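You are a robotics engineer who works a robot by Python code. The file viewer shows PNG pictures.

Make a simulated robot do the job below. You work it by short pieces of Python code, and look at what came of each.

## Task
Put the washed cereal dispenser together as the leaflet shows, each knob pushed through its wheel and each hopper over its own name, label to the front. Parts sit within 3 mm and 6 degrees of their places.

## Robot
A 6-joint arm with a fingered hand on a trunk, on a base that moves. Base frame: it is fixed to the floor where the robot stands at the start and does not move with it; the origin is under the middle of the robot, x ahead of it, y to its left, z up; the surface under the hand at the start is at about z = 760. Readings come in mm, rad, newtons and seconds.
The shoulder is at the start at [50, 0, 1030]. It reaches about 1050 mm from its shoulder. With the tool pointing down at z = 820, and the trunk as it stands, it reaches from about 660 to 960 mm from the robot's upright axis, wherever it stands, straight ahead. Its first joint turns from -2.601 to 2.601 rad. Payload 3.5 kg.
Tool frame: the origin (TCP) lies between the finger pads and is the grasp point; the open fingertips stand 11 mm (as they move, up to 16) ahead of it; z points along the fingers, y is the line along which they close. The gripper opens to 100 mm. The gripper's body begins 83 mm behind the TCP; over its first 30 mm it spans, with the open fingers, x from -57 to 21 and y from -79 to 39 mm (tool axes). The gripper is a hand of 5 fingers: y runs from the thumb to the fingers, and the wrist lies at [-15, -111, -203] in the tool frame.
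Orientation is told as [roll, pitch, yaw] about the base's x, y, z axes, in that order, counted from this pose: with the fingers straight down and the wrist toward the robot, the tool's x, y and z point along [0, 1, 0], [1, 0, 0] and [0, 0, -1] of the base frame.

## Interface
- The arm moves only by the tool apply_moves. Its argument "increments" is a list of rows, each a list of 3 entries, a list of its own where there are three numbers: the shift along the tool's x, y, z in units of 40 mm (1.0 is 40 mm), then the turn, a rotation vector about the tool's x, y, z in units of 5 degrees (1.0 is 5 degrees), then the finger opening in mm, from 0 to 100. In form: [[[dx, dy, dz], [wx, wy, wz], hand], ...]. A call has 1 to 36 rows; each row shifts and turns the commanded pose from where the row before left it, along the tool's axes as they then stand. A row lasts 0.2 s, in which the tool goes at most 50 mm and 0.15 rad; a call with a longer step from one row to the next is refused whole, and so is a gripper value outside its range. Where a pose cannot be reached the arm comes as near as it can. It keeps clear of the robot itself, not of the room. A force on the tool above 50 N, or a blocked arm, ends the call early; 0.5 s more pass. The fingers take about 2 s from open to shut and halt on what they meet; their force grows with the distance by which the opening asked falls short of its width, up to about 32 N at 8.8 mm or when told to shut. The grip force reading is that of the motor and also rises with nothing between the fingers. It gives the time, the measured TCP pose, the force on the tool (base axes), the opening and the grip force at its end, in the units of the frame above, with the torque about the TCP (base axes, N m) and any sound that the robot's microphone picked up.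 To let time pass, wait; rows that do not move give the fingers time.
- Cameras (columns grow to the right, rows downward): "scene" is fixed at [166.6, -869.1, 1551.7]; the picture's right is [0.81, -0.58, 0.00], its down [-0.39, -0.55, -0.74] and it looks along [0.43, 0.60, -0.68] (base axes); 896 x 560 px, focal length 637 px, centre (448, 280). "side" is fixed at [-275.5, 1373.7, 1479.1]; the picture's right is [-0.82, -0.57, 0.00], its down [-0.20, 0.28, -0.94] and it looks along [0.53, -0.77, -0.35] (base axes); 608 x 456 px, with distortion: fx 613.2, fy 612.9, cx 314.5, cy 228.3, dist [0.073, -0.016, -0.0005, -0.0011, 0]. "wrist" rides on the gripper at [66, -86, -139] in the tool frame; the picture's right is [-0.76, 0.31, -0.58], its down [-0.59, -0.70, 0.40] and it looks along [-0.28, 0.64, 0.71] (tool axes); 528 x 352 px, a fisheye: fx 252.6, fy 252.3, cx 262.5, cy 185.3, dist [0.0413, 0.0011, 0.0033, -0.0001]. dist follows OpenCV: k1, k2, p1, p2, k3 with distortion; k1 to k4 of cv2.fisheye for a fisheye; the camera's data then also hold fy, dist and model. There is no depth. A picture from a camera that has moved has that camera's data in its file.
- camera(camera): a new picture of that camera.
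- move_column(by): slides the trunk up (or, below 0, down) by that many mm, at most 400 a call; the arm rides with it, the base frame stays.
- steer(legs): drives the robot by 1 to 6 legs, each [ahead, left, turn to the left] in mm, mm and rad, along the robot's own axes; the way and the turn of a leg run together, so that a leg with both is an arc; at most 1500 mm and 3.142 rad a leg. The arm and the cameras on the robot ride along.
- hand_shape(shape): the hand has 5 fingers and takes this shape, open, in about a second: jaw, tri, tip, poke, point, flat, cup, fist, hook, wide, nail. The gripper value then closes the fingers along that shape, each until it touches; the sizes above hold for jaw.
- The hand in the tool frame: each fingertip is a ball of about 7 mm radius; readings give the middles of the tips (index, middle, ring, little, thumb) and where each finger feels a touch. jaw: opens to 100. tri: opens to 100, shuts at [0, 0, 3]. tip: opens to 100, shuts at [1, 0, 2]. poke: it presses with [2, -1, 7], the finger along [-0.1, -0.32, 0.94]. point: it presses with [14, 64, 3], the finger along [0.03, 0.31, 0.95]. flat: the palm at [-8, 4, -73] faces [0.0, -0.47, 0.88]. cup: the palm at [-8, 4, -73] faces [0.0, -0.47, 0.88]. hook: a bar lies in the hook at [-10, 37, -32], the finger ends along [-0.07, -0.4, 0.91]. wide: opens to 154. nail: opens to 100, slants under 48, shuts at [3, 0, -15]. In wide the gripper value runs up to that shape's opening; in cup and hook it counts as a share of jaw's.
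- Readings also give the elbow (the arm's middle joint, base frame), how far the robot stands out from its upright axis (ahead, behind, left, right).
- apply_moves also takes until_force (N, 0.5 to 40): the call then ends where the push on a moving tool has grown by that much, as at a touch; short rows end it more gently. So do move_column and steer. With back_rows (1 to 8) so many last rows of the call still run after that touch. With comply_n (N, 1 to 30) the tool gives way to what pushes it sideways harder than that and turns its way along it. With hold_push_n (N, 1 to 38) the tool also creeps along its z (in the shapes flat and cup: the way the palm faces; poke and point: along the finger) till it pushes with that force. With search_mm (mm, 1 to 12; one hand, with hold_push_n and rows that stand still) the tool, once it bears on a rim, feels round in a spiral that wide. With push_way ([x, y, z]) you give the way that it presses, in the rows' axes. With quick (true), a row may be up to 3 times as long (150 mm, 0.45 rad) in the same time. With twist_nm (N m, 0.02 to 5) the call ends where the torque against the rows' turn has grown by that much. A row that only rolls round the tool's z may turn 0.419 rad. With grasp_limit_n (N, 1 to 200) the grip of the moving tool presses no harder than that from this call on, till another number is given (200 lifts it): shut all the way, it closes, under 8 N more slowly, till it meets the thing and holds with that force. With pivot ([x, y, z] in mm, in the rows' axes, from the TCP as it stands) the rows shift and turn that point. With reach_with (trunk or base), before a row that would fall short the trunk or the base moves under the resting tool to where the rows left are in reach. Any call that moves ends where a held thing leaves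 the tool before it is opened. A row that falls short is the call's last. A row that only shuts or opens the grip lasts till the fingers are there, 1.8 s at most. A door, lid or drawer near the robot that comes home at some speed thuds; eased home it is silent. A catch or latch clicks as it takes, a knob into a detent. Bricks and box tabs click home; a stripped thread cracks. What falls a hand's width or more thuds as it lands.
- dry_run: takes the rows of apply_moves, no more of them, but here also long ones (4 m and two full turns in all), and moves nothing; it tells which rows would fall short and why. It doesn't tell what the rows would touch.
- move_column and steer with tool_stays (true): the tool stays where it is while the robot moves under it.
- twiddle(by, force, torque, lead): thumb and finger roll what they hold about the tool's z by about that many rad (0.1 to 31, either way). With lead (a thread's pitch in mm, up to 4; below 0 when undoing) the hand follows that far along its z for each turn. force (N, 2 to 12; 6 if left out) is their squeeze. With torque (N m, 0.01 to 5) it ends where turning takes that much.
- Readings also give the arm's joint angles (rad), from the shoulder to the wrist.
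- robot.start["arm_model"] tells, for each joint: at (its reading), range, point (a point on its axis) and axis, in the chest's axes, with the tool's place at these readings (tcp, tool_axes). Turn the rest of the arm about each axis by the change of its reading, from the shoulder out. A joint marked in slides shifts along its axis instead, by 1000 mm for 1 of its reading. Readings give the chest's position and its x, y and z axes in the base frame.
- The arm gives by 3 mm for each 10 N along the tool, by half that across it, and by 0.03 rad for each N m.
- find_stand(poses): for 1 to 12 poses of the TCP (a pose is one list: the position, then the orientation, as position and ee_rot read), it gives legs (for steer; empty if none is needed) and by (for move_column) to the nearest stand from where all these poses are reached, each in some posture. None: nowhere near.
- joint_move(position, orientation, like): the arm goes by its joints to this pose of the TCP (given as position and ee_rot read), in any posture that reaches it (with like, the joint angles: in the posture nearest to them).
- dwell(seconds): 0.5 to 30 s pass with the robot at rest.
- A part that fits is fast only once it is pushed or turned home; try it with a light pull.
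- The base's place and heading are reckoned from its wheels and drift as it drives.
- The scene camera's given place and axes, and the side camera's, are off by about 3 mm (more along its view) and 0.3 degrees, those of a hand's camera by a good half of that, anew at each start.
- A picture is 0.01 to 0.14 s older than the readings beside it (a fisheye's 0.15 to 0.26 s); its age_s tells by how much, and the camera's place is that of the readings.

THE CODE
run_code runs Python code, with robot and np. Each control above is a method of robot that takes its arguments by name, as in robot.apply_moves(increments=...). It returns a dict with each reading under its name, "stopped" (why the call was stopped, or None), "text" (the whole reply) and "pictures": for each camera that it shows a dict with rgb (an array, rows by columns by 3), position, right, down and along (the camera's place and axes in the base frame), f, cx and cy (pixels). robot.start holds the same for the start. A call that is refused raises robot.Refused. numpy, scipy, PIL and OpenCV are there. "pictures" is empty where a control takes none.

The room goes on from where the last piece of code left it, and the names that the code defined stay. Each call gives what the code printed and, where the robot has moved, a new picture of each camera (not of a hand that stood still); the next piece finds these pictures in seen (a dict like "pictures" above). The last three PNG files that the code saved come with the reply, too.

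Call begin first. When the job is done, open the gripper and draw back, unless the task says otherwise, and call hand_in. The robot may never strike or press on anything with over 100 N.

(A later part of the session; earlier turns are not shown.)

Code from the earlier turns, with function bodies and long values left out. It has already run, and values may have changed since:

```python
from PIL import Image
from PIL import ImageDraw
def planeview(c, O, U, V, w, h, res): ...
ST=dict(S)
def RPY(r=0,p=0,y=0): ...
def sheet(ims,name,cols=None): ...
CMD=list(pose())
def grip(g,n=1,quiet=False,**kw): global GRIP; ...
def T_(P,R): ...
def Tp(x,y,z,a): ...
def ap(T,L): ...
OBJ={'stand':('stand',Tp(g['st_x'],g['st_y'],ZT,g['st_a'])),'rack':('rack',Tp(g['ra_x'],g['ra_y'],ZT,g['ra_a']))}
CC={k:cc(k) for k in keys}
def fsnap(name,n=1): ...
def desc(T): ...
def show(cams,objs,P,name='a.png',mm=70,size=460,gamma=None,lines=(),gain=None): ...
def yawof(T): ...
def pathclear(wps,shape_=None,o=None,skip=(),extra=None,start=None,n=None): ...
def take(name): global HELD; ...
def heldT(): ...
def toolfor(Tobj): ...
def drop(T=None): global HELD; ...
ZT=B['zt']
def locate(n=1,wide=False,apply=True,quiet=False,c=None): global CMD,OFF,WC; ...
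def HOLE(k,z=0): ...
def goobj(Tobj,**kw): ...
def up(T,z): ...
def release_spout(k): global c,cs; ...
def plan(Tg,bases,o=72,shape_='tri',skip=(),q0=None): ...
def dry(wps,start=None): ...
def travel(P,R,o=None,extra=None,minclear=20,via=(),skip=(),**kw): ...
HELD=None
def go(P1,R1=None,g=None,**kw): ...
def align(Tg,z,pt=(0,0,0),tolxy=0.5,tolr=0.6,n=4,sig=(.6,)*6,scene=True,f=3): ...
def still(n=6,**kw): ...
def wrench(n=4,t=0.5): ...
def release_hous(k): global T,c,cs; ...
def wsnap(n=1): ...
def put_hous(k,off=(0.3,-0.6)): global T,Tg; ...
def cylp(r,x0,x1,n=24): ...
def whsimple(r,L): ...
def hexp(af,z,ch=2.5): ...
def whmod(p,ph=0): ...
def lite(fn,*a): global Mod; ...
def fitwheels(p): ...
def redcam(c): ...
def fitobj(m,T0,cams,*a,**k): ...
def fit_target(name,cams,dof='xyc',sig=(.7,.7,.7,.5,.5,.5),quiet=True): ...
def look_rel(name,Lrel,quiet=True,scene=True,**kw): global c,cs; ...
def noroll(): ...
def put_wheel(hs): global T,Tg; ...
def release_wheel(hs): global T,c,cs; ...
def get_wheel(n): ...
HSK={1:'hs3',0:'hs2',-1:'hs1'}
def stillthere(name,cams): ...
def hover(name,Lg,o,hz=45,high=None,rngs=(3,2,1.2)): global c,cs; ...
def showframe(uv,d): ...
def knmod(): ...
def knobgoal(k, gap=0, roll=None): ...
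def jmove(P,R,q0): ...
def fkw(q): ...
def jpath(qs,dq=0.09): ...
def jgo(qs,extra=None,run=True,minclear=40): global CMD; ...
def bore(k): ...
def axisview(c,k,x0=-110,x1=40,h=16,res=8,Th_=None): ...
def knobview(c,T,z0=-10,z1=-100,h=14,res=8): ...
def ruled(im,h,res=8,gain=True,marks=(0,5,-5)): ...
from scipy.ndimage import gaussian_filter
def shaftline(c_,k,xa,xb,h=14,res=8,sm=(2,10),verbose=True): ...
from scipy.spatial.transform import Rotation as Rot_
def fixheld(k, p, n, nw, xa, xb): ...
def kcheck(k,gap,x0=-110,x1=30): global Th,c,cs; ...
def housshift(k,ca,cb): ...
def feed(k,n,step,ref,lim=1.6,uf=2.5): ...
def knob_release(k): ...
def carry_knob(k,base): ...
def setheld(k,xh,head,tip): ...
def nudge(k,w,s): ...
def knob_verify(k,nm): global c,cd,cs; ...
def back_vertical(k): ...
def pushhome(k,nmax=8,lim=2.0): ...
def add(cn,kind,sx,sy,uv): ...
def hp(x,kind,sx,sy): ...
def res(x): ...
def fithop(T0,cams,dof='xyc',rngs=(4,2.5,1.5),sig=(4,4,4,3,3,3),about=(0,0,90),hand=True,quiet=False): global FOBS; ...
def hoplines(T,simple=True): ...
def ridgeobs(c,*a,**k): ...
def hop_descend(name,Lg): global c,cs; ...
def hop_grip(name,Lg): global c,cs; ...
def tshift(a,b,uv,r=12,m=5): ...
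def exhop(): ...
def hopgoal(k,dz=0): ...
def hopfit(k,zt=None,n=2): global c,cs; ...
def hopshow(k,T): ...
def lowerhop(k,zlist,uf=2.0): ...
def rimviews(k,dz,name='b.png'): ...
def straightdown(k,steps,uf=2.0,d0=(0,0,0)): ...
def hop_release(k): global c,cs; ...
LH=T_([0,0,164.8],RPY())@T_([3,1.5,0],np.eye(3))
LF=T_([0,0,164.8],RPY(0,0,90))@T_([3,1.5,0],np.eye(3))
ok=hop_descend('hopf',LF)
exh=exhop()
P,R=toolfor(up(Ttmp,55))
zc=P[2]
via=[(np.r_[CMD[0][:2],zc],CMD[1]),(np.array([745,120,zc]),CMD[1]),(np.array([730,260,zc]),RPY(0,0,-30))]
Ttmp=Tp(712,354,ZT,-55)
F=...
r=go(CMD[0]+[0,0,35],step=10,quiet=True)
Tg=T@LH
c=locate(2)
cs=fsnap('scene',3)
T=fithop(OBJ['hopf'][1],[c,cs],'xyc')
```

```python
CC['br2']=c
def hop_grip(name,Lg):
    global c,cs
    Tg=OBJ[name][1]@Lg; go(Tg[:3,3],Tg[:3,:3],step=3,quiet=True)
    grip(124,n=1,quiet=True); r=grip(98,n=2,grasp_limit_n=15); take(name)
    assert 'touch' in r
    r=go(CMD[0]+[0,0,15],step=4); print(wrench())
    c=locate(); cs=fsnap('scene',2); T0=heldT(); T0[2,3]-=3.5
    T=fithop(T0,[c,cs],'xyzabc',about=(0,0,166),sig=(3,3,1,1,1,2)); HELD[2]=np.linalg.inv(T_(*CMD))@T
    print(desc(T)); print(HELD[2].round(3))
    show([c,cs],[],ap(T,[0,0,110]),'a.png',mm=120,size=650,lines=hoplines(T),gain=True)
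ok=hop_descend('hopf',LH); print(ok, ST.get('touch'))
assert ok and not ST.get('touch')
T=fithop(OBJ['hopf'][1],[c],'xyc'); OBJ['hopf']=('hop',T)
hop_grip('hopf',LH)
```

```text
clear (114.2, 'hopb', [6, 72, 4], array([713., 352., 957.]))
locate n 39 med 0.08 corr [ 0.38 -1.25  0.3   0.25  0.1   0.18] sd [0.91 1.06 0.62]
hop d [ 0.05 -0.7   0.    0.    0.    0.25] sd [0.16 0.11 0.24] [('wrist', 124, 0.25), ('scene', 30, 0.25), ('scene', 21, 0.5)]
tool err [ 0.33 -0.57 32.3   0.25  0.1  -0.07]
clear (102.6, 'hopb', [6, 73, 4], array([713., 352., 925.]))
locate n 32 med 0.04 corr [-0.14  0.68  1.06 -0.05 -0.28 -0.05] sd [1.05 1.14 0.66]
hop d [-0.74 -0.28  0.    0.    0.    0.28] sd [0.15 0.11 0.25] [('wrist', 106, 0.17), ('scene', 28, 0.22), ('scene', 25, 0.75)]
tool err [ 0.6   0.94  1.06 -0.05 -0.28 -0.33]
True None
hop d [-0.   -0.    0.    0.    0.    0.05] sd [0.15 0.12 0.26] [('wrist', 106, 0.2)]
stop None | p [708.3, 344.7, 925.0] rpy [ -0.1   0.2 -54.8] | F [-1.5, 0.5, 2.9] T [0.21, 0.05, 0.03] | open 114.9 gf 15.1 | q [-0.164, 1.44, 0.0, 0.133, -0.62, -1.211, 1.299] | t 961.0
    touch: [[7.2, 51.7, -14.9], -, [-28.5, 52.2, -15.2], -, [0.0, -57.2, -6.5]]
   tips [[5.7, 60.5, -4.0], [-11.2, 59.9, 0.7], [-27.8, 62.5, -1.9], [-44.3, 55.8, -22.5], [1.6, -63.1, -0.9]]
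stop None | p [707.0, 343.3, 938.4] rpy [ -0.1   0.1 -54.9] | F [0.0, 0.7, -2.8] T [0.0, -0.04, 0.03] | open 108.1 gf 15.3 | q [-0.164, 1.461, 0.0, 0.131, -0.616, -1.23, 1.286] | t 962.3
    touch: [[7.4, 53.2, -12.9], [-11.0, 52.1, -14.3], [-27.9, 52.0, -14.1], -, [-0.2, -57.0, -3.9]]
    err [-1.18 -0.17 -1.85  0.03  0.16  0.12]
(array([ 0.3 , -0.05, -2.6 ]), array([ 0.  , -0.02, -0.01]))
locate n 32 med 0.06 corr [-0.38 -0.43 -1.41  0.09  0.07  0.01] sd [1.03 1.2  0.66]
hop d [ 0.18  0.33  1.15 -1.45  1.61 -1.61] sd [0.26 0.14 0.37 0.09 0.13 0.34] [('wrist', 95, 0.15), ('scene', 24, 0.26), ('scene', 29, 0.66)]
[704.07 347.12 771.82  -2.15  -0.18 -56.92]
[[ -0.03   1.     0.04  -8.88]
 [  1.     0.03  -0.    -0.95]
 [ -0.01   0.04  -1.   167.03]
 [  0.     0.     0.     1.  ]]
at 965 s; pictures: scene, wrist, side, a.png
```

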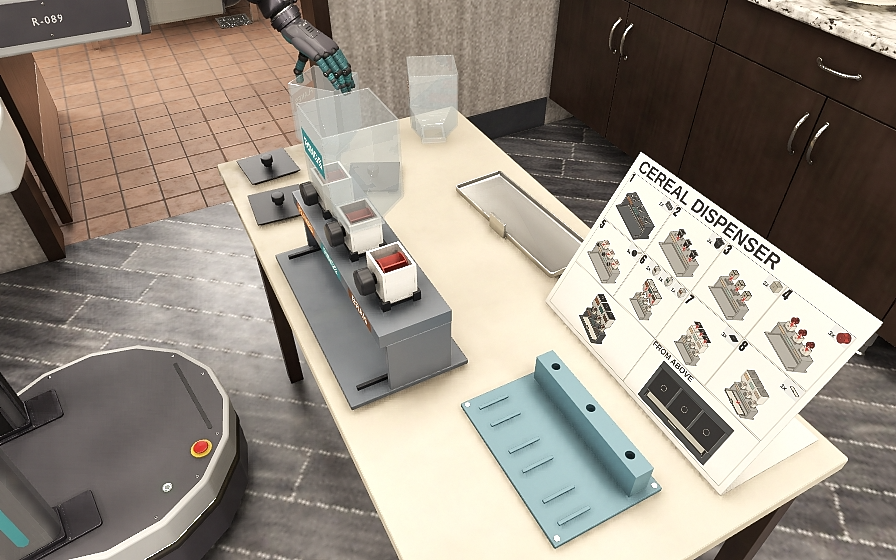

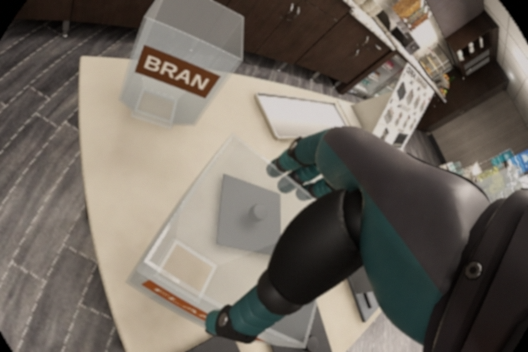

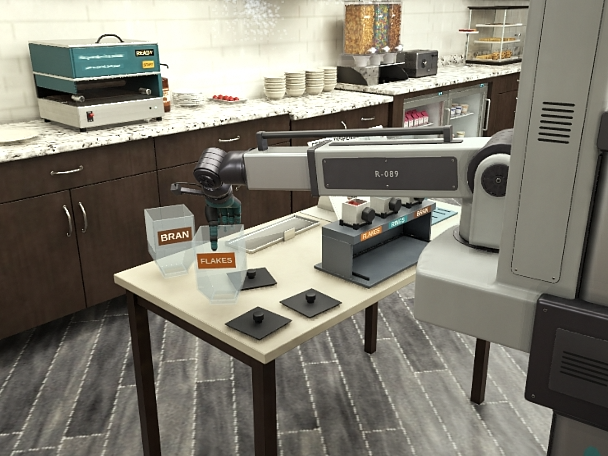

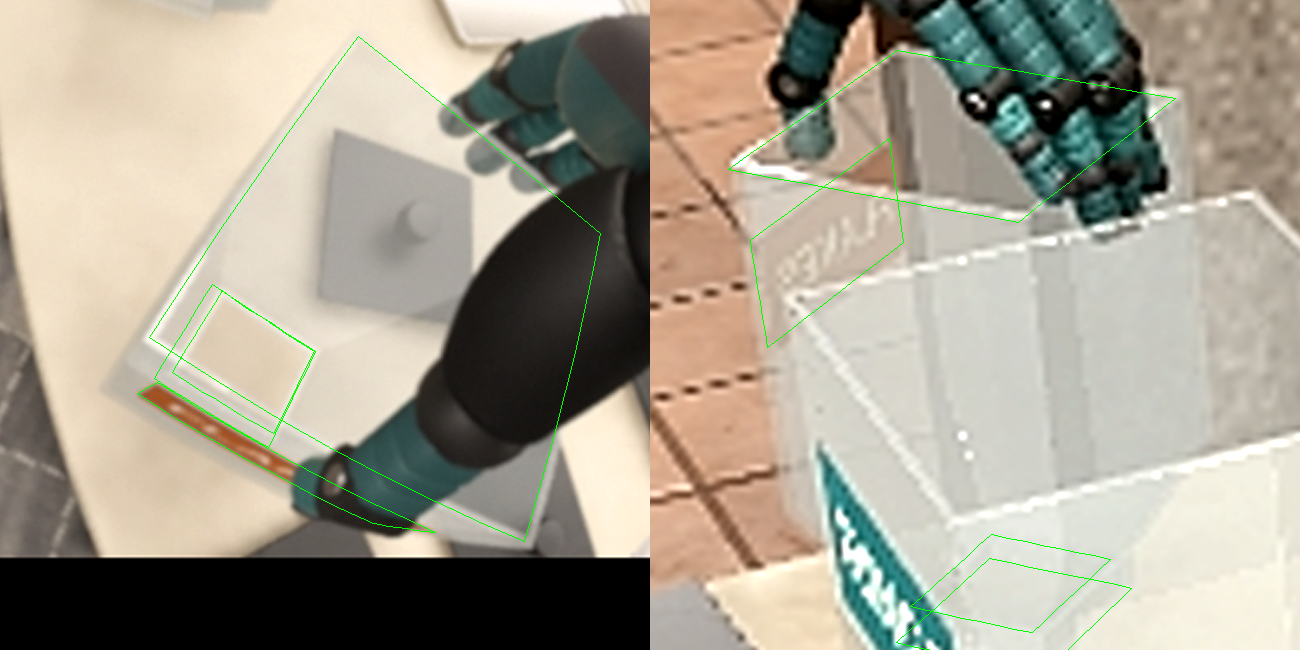

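```python
CC['br3']=c
exh=exhop()
Tg=hopgoal(1,40)@Tp(0,15,0,0); P,R=toolfor(Tg); zc=P[2]
Rup=toolfor(Tp(0,0,0,yawof(heldT())))[1]
via=[(CMD[0]+[0,0,60],Rup),(np.array([680,300,zc]),Rup),(np.array([590,150,zc]),R)]
print(pathclear(via+[(P,R)],o=110,extra=exh,skip=['table']))
for Pv,Rv in via+[(P,R)]:
    r=go(Pv,Rv,step=14,quiet=True); print([t and t[2] for t in r['touch']])
def hopfit(k,n=2,sig=(3,3,1.0,1,1,1.5),rngs=(3,2,1.3),cams=None):
    global c,cs
    c=locate(n); cs=fsnap('scene',3)
    T=fithop(heldT(),[c,cs] if cams is None else [c],'xyzabc',about=(0,0,13),sig=sig,rngs=rngs); HELD[2]=np.linalg.inv(T_(*CMD))@T
    L=np.linalg.inv(hopgoal(k))@T; print('hopper in goal frame',desc(L),'in tool',HELD[2][:3,3].round(1),'touch',ST.get('touch')); return T
c=locate(wide=True)
T=hopfit(1,rngs=(4,2.5,1.5))
cd=fsnap('side',3)
show([c,cs,cd],[OBJ['hs3']],ap(T,[0,0,70]),'a.png',mm=130,size=600,lines=hoplines(T),gain=True)
```

```text
(24.5, 'hopr', [-50, 40, 100], array([ 544.,    4., 1165.]))
[-12.8, -13.1, -14.4, None, -4.9]
[-12.0, -12.8, -14.6, None, -4.2]
[-12.1, -11.5, -12.8, None, -4.1]
[-12.1, -12.1, -12.4, None, -3.9]
locate n 254 med 0.16 corr [ 2.75 -4.44  1.47 -0.05  0.    0.42] sd [0.92 0.68 0.59]
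locate n 255 med 0.16 corr [-0.11 -0.09  0.27  0.   -0.01  0.03] sd [0.72 0.58 0.59]
hop d [-2.45  3.19  2.42  0.99  0.62 -0.24] sd [0.26 0.4  0.22 0.13 0.09 0.21] [('wrist', 113, 0.2), ('scene', 57, 0.26)]
hopper in goal frame [ 0.28 13.76 44.15  0.84  0.75  0.22] in tool [ -5.7  -3.9 164.7] touch [[8.7, 52.3, -12.5], [-9.7, 51.7, -11.9], [-27.7, 51.7, -12.1], None, [1.1, -58.5, -5.0]]
at 977 s; pictures: scene, wrist, side, a.png
```

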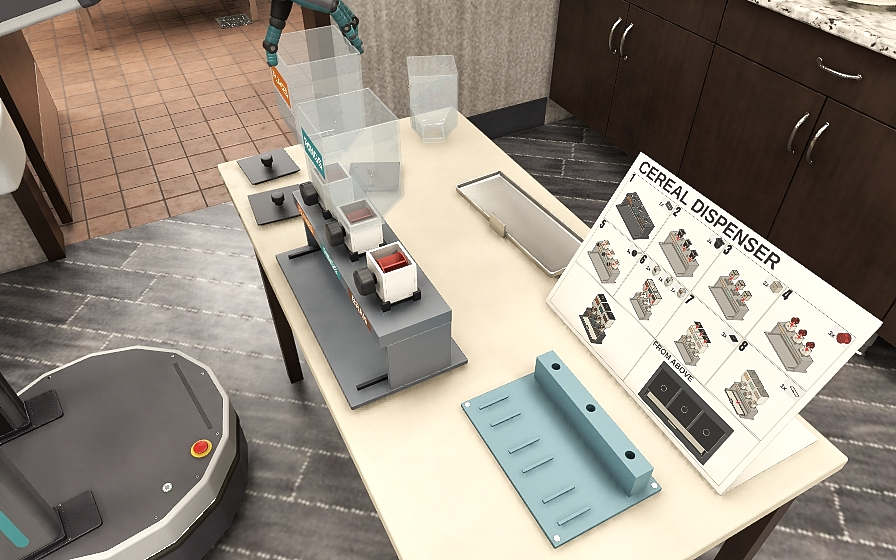

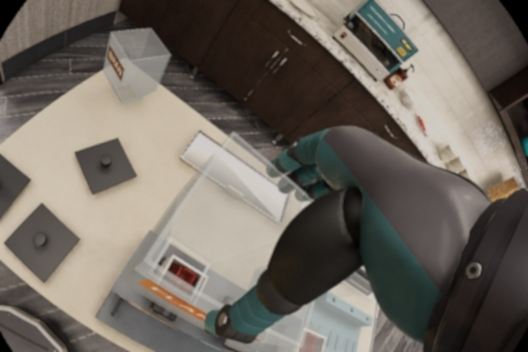

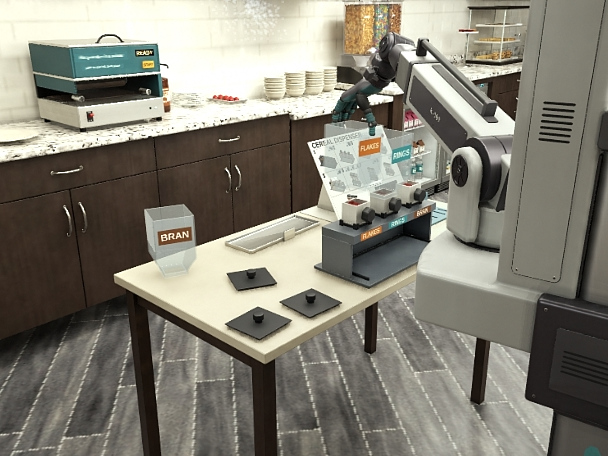

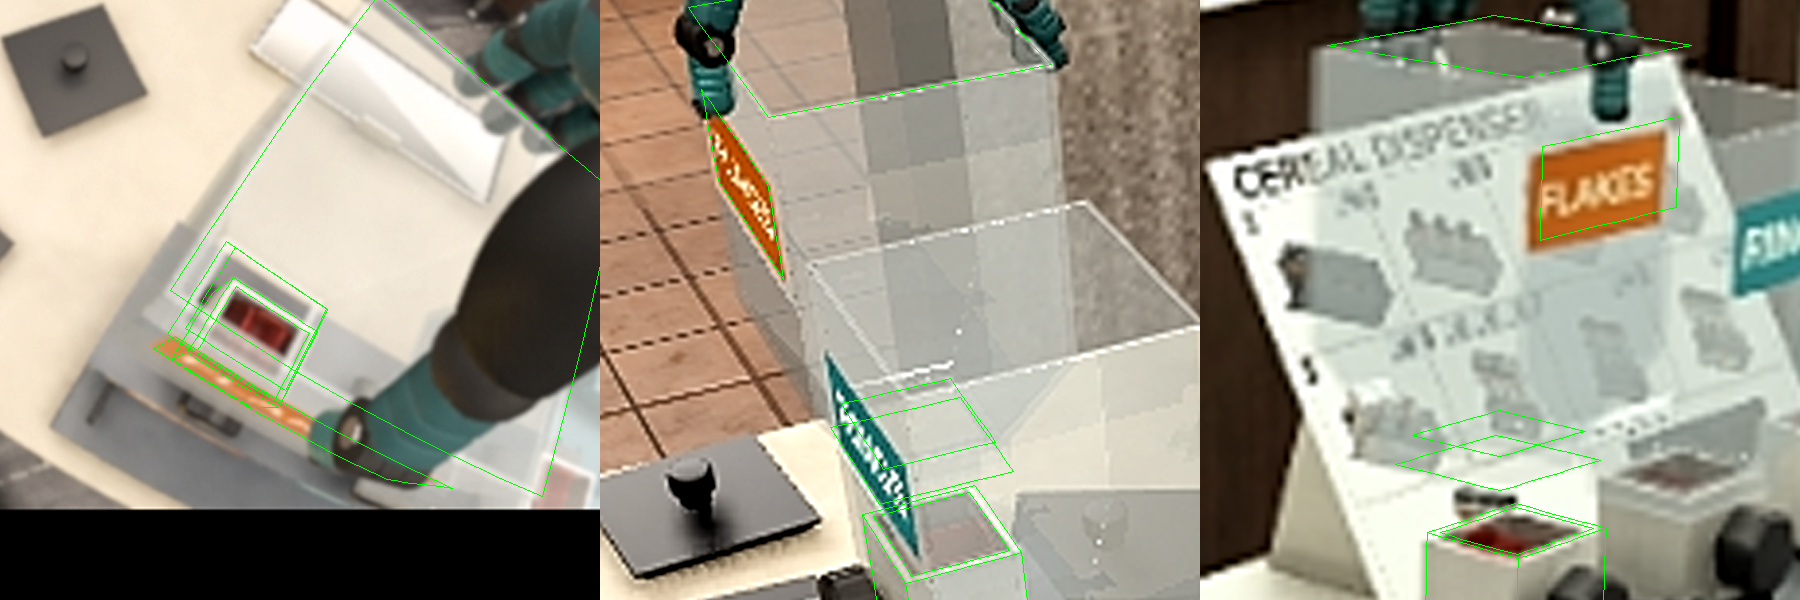

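```python
HELD[2][2,3]+=0.6
def ringcheck(k,name='b.png'):
    Th_=OBJ[HSK[k]][1]; dz=(np.linalg.inv(hopgoal(k))@heldT())[2,3]; ims=[]; prof=[]
    for z in(0,dz+3):
        im=planeview(c,ap(Th_,[45,45,58+z]),-Th_[:3,1],-Th_[:3,0],90,90,6).astype(float); g=im.mean(2)
        px=g[:270,200:380].mean(1); py=g[170:290,270:].mean(0)
        xs=45-np.arange(270)/6; ys=-np.arange(270)/6
        from scipy.signal import find_peaks
        def pk(p,s):
            r=-gaussian_filter(p,5,order=2); i,_=find_peaks(r,height=0.03); return [(round(float(s[j]),1),round(float(r[j]),2)) for j in i if 18<abs(s[j])<40]
        print('plane',round(z,1),'far',pk(px,xs),'right',pk(py,ys))
        lo,hi=np.percentile(im,[15,99.5]); I=Image.fromarray(np.clip((im-lo)/(hi-lo)*255,0,255).astype(np.uint8)); d=ImageDraw.Draw(I)
        a,b=(24,28) if z==0 else (24.5,28.8)
        for sx in(1,-1):
            for sy in(1,-1):
                u,v=(45-sy*b)*6,(45-sx*a)*6; d.line([(u,v),(u+sy*40,v)],fill=(0,255,0)); d.line([(u,v),(u,v+sx*40)],fill=(0,255,0))
        ims.append(I)
    sheet(ims,name,2); print('model',desc(np.linalg.inv(hopgoal(k))@heldT()))
r=goobj(hopgoal(1,24),step=5,until_force=2.5,quiet=True); print(r['stopped'])
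r=goobj(hopgoal(1,17),step=3,until_force=2.5,quiet=True); print(r['stopped'])
T=hopfit(1,n=4,sig=(3,3,0.3,1,1,1.5)); ringcheck(1); hopshow(1,T)
```

```text
None
None
locate n 221 med 0.18 corr [-0.41  1.18 -0.37  0.23  0.41 -0.29] sd [0.69 0.59 0.59]
hop d [-1.18  0.01 -0.17  0.01  0.47  0.07] sd [0.27 0.28 0.19 0.1  0.09 0.2 ] [('wrist', 107, 0.17), ('scene', 39, 0.35)]
hopper in goal frame [-3.15  1.41 16.48  0.1   0.9  -0.21] in tool [ -5.9  -5.2 165.5] touch [[6.8, 51.7, -12.4], [-10.2, 52.3, -12.2], [-28.5, 51.6, -10.7], None, [0.9, -57.7, -3.8]]
plane 0 far [(36.8, 0.06), (29.7, 0.22), (23.3, 0.48)] right [(-25.0, 0.32)]
plane 19.5 far [(29.5, 0.06), (22.7, 0.22)] right [(-19.7, 0.31)]
model [-3.15  1.41 16.48  0.1   0.9  -0.21]
at 980 s; pictures: scene, wrist, side, b.png, a.png
```

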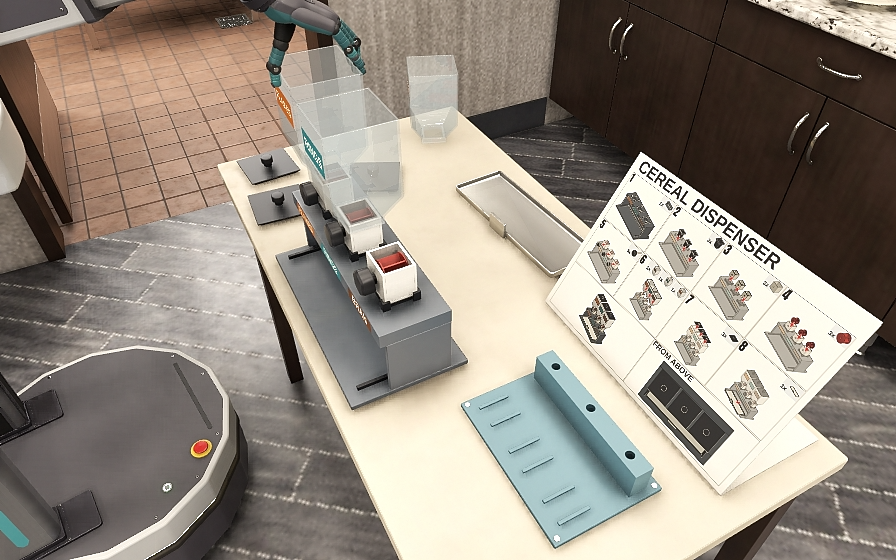

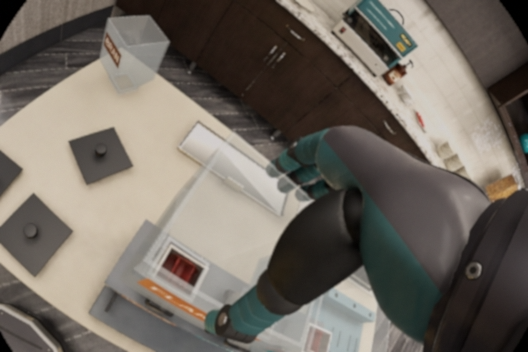

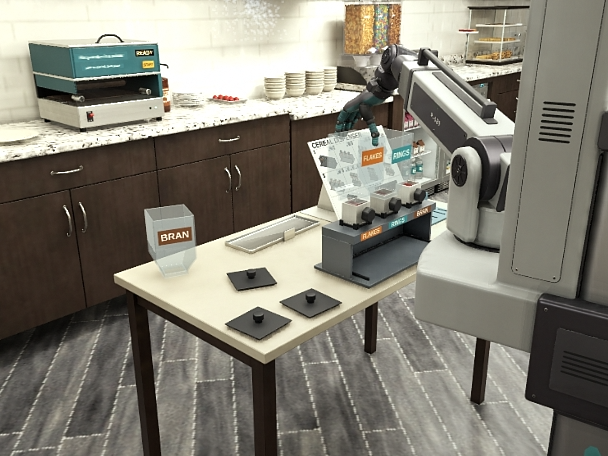

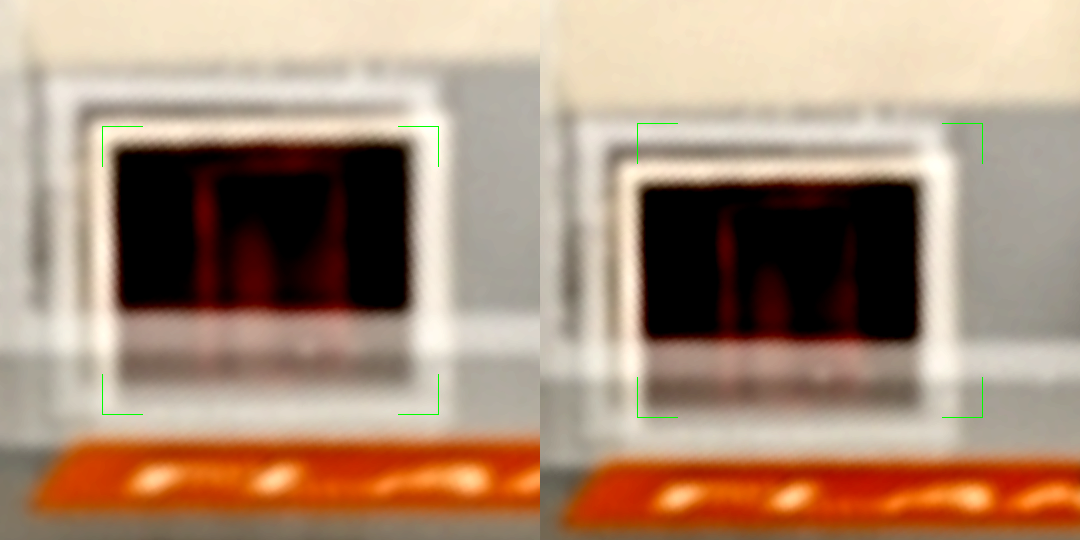

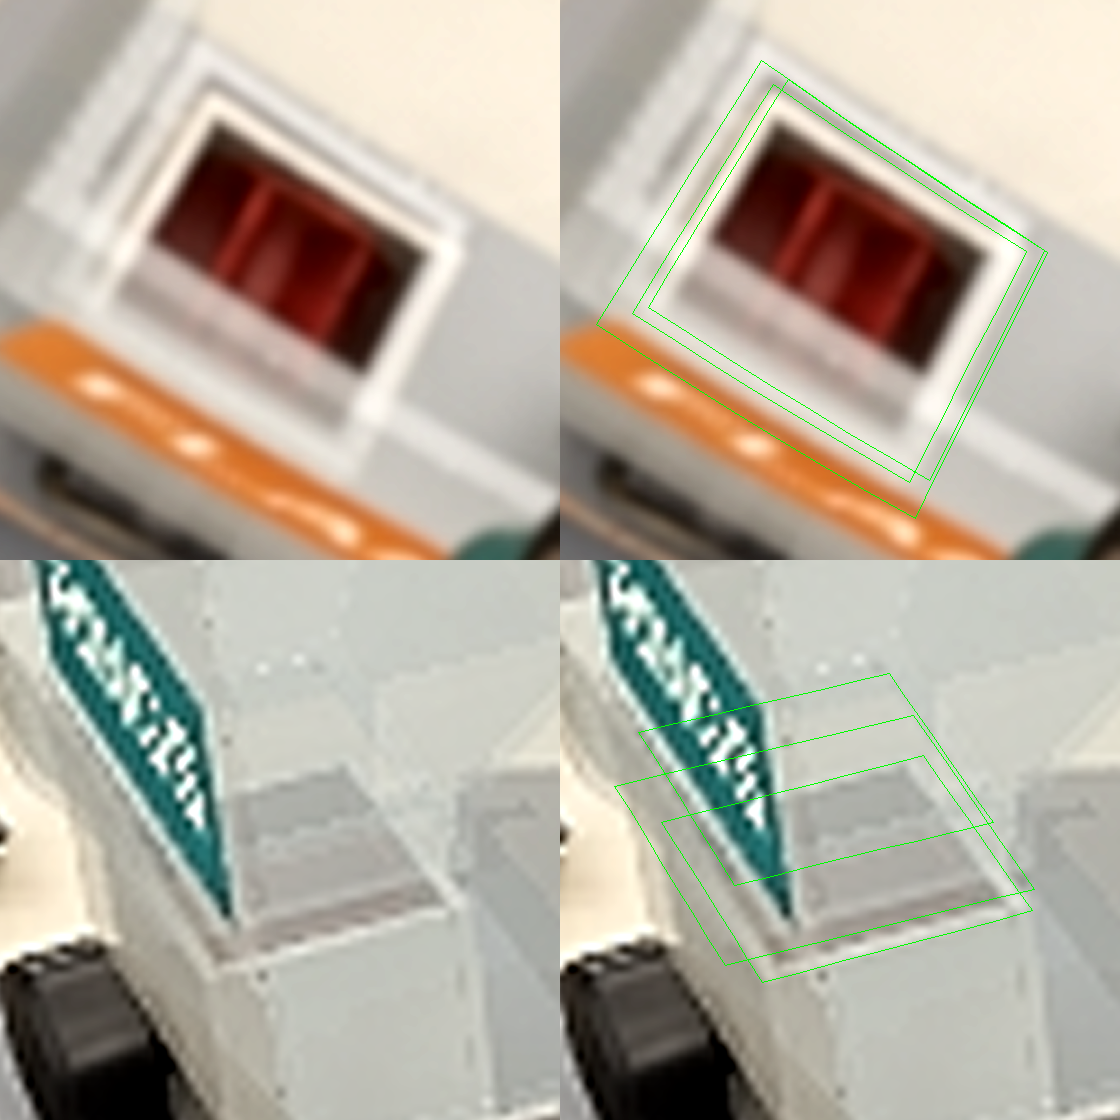

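```python
def shift_bottom(T,d):
    top=ap(T,[0,0,172]); b0=ap(T,[0,0,13]); a=(b0-top); b=a+np.array(d); w=np.cross(a,b)/np.linalg.norm(a)/np.linalg.norm(b)
    Rr=Rot_.from_rotvec(w).as_matrix(); T2=T.copy(); T2[:3,:3]=Rr@T[:3,:3]; T2[:3,3]=top+Rr@(T[:3,3]-top); return T2
Rs=OBJ['hs3'][1][:3,:3]
T0=shift_bottom(heldT(),Rs@[1.2,6.0,0])
for cams in([c],[c,cs]):
    T=fithop(T0,cams,'xyzabc',about=(0,0,13),sig=(1.5,1.5,0.3,1,1,1.5),rngs=(2.5,1.5,1.2)); print(desc(np.linalg.inv(hopgoal(1))@T))
show([c,cs],[],ap(T,[0,0,110]),'a.png',mm=120,size=800,lines=hoplines(T),gain=True)
print(desc(T_(*CMD)))
```

```text
hop d [-1.49 -0.42 -0.23 -0.3   0.51  0.17] sd [0.26 0.27 0.27 0.1  0.09 0.21] [('wrist', 114, 0.19)]
[-3.36  7.17 16.36  1.88  0.93 -0.06]
hop d [ 0.1  -0.6   0.49 -0.39 -0.03  0.22] sd [0.28 0.25 0.19 0.09 0.09 0.2 ] [('wrist', 108, 0.17), ('scene', 58, 0.22)]
[-1.63  7.23 17.08  1.88  0.39 -0.  ]
[ 541.87  -10.4  1139.45  179.94   -1.41   82.6 ]
at 980 s; pictures: a.png
```

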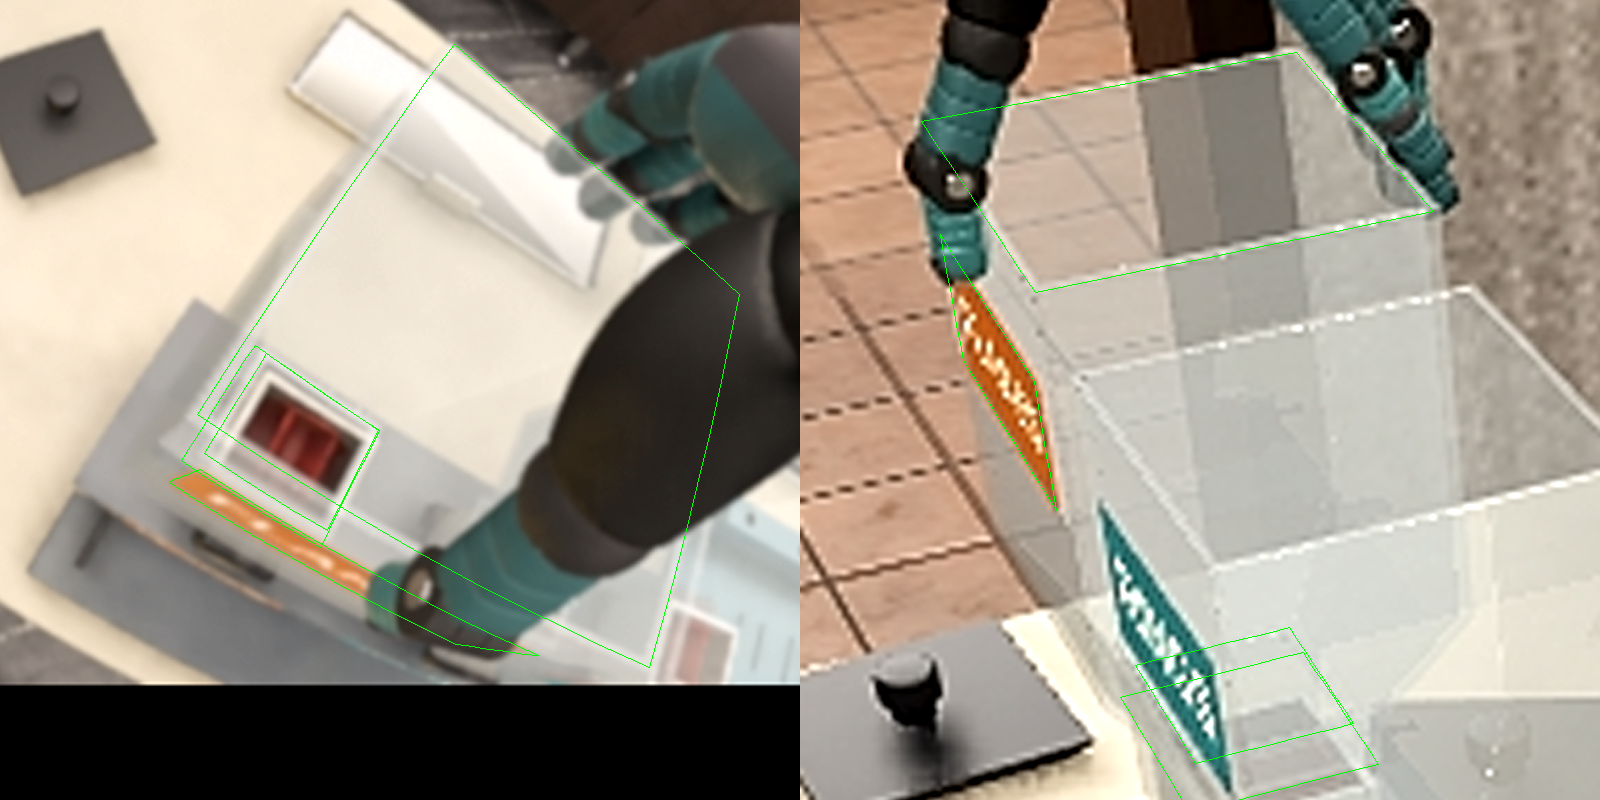

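```python
HELD[2]=np.linalg.inv(T_(*CMD))@T
r=goobj(hopgoal(1,16.5)@Tp(-0.5,0.2,0,0),step=2,until_force=2.5,quiet=True); print(r['stopped'])
c=locate(4); cs=fsnap('scene',3); ringcheck(1)
T=fithop(heldT(),[c,cs],'xyzabc',about=(0,0,13),sig=(1.5,1.5,0.3,1,1,1.5),rngs=(2.5,1.5,1.2)); print(desc(np.linalg.inv(hopgoal(1))@T)); print(ST['touch'])
hopshow(1,T)
```

```text
None
locate n 198 med 0.17 corr [ 0.74 -0.45 -0.32  0.06 -0.28 -0.  ] sd [0.69 0.6  0.59]
plane 0 far [(31.8, 0.19), (23.7, 0.51)] right [(-28.0, 0.43), (-33.3, 0.15)]
plane 19.2 far [(24.7, 0.2)] right [(-22.2, 0.44), (-27.3, 0.16)]
model [ 1.08  0.16 16.16  0.1  -0.27 -0.  ]
hop d [ 0.91  1.36 -0.02  0.46 -0.32 -0.06] sd [0.4  0.26 0.2  0.09 0.13 0.22] [('wrist', 102, 0.12), ('scene', 56, 0.41)]
[ 1.83  1.75 16.14  0.6  -0.51 -0.07]
[[7.1, 52.4, -11.9], [-10.0, 52.6, -11.8], [-28.6, 52.1, -11.4], None, [1.3, -57.9, -4.2]]
at 981 s; pictures: scene, wrist, side, b.png, a.png
```

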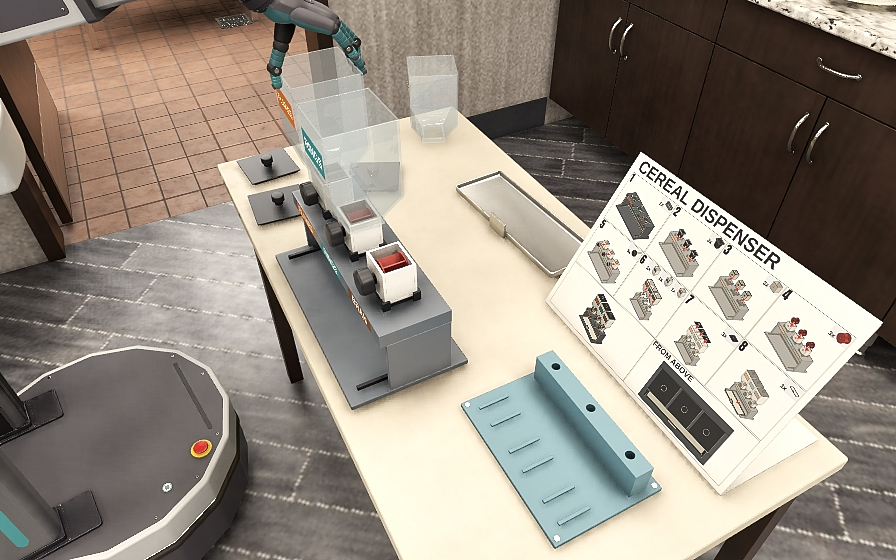

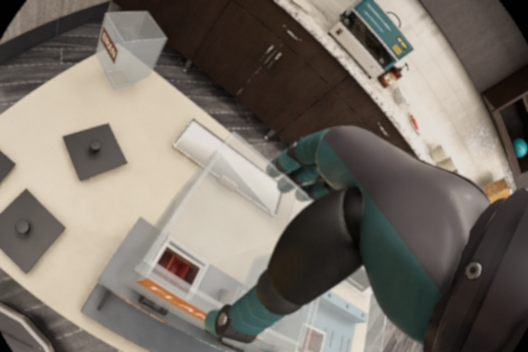

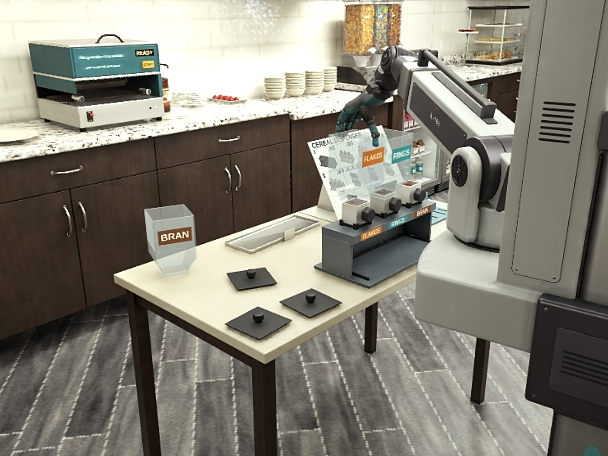

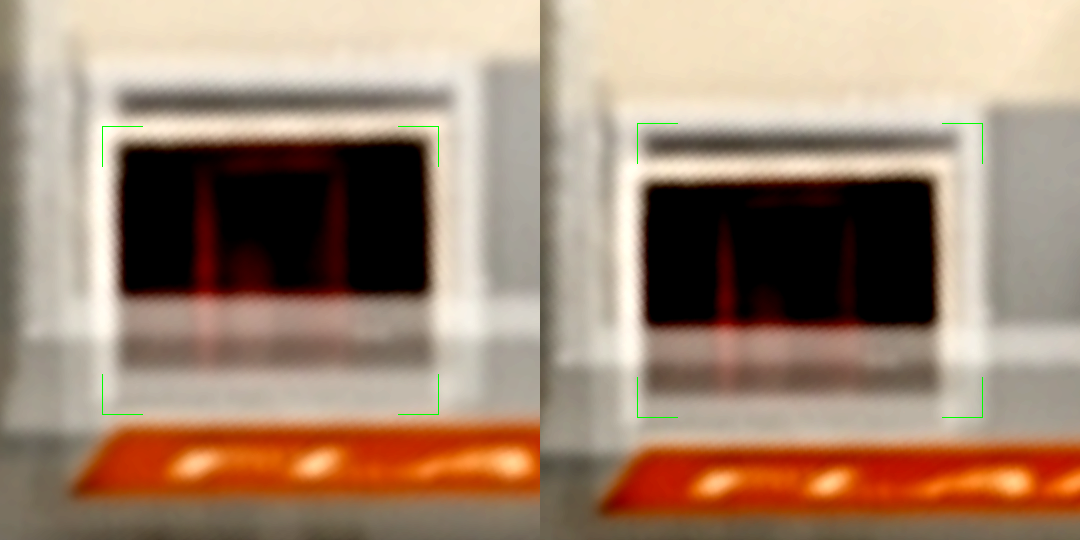

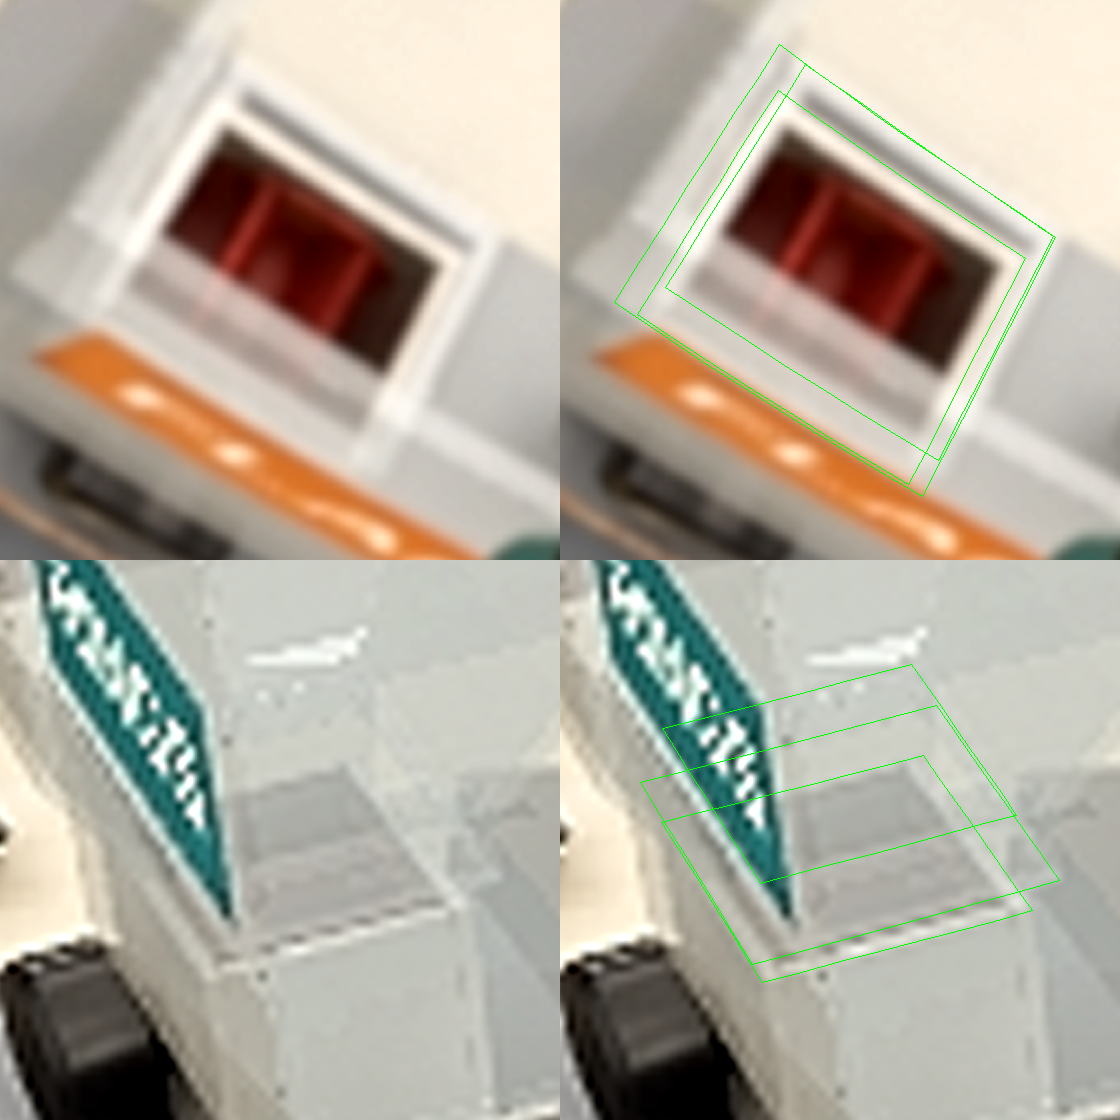

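```python
HELD[2]=np.linalg.inv(T_(*CMD))@T
OBJ['hs3']=('hous',OBJ['hs3'][1]@Tp(-0.2,0,0,1.1))
def hopmove(k,d,yaw=0,dz=0):
    Tn=heldT(); Rs=OBJ[HSK[k]][1][:3,:3]; Tn=Tn@Tp(0,0,0,yaw); Tn[:3,3]+=Rs@[d[0],d[1],dz]
    return goobj(Tn,step=2,until_force=2.5,quiet=True)
hopmove(1,(-1.0,-1.3),0.9,-1.5)
c=locate(4); ringcheck(1)
```

```text
locate n 203 med 0.14 corr [ 0.12 -0.19  0.46 -0.17  0.08 -0.04] sd [0.65 0.58 0.59]
plane 0 far [(30.7, 0.22), (23.8, 0.51)] right [(-21.2, 0.03), (-28.3, 0.54), (-34.5, 0.24)]
plane 18.1 far [(24.0, 0.23)] right [(-23.0, 0.55), (-28.8, 0.25)]
model [ 1.04 -0.27 15.1   0.41 -0.47 -0.31]
at 982 s; pictures: scene, wrist, side, b.png
```

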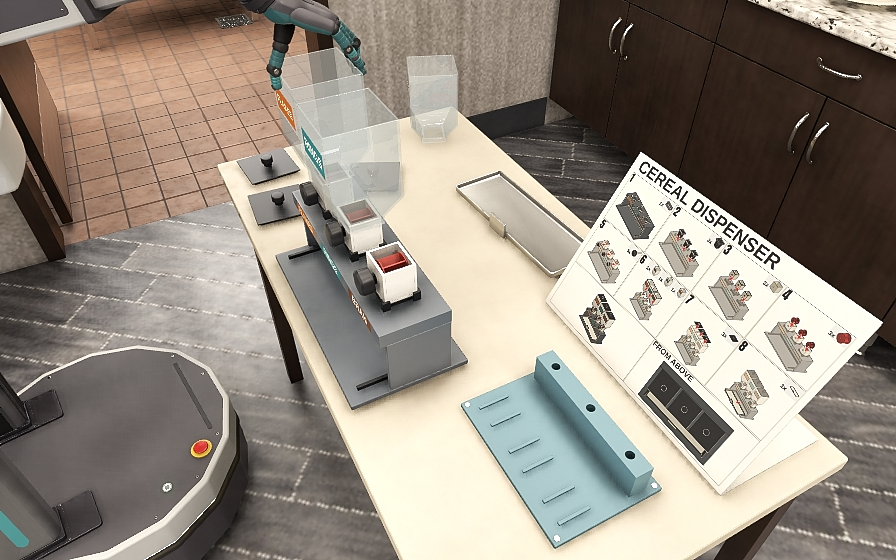

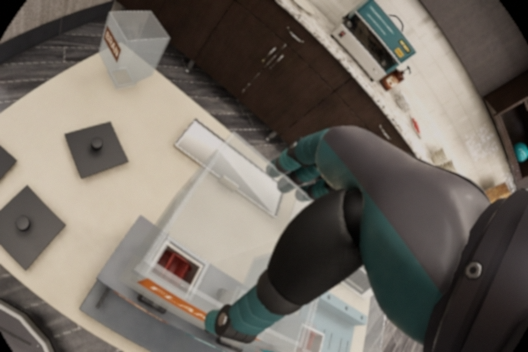

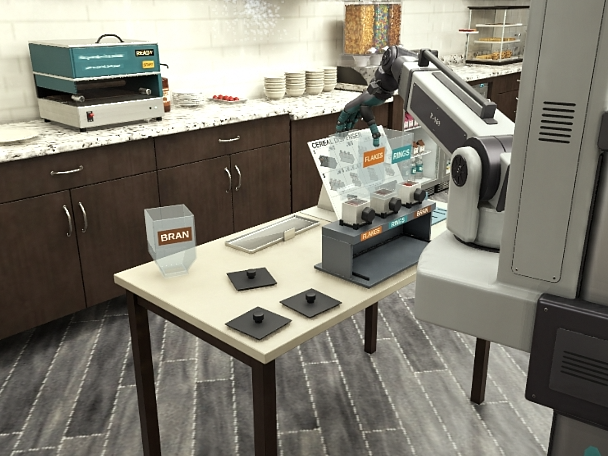

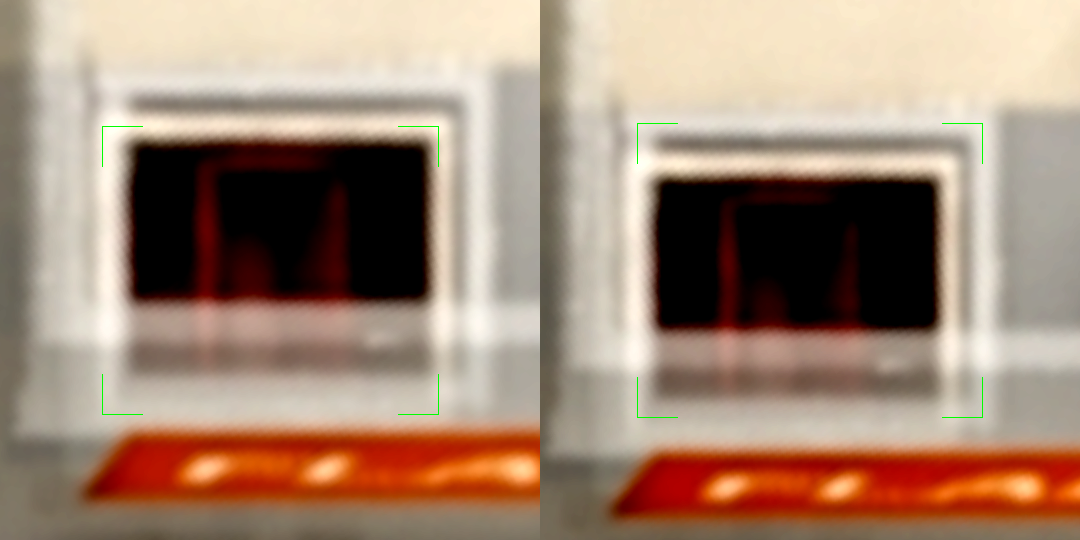

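```python
ok=straightdown(1,[3,2.5,2.5,2.5,2,1.5,1,1,1,1])
c=locate(2,apply=False); cs=fsnap('scene',3); hopshow(1,heldT()); print(ST['touch'])
```

```text
at [ 1.  -0.3 12.1  0.4 -0.5 -0.3] F [-0.2  0.2 -2.4] T [-0.02  0.    0.  ] False
at [ 1.  -0.3  9.6  0.4 -0.5 -0.3] F [-0.3 -0.2 -2.6] T [-0.01 -0.    0.  ] False
at [ 1.  -0.3  7.1  0.4 -0.5 -0.3] F [-0.4  0.3 -2.6] T [0.01 0.01 0.  ] False
at [ 1.  -0.3  4.6  0.4 -0.5 -0.3] F [-0.1 -0.  -2.7] T [-0.    0.    0.01] False
at [ 1.  -0.3  2.6  0.4 -0.5 -0.3] F [-0.1 -0.1 -1.8] T [ 0.01 -0.    0.01] False
at [ 1.  -0.3  1.1  0.4 -0.5 -0.3] F [-0.8 -0.1 -2.1] T [ 0.   -0.01 -0.  ] False
at [ 1.  -0.3  0.1  0.4 -0.5 -0.3] F [-0.1  0.  -1.1] T [-0.02  0.07  0.  ] False
at [ 1.  -0.3 -0.9  0.4 -0.5 -0.3] F [-0.2  0.  -0.8] T [ 0.01  0.04 -0.01] False
locate n 208 med 0.14 corr [-0.25  0.34  2.18 -0.07  0.08 -0.02] sd [0.63 0.57 0.58]
[[5.7, 51.5, -12.0], [-9.2, 51.6, -11.1], [-27.3, 52.4, -10.6], None, [0.5, -58.8, -5.0]]
at 1004 s; pictures: scene, wrist, side, a.png
```

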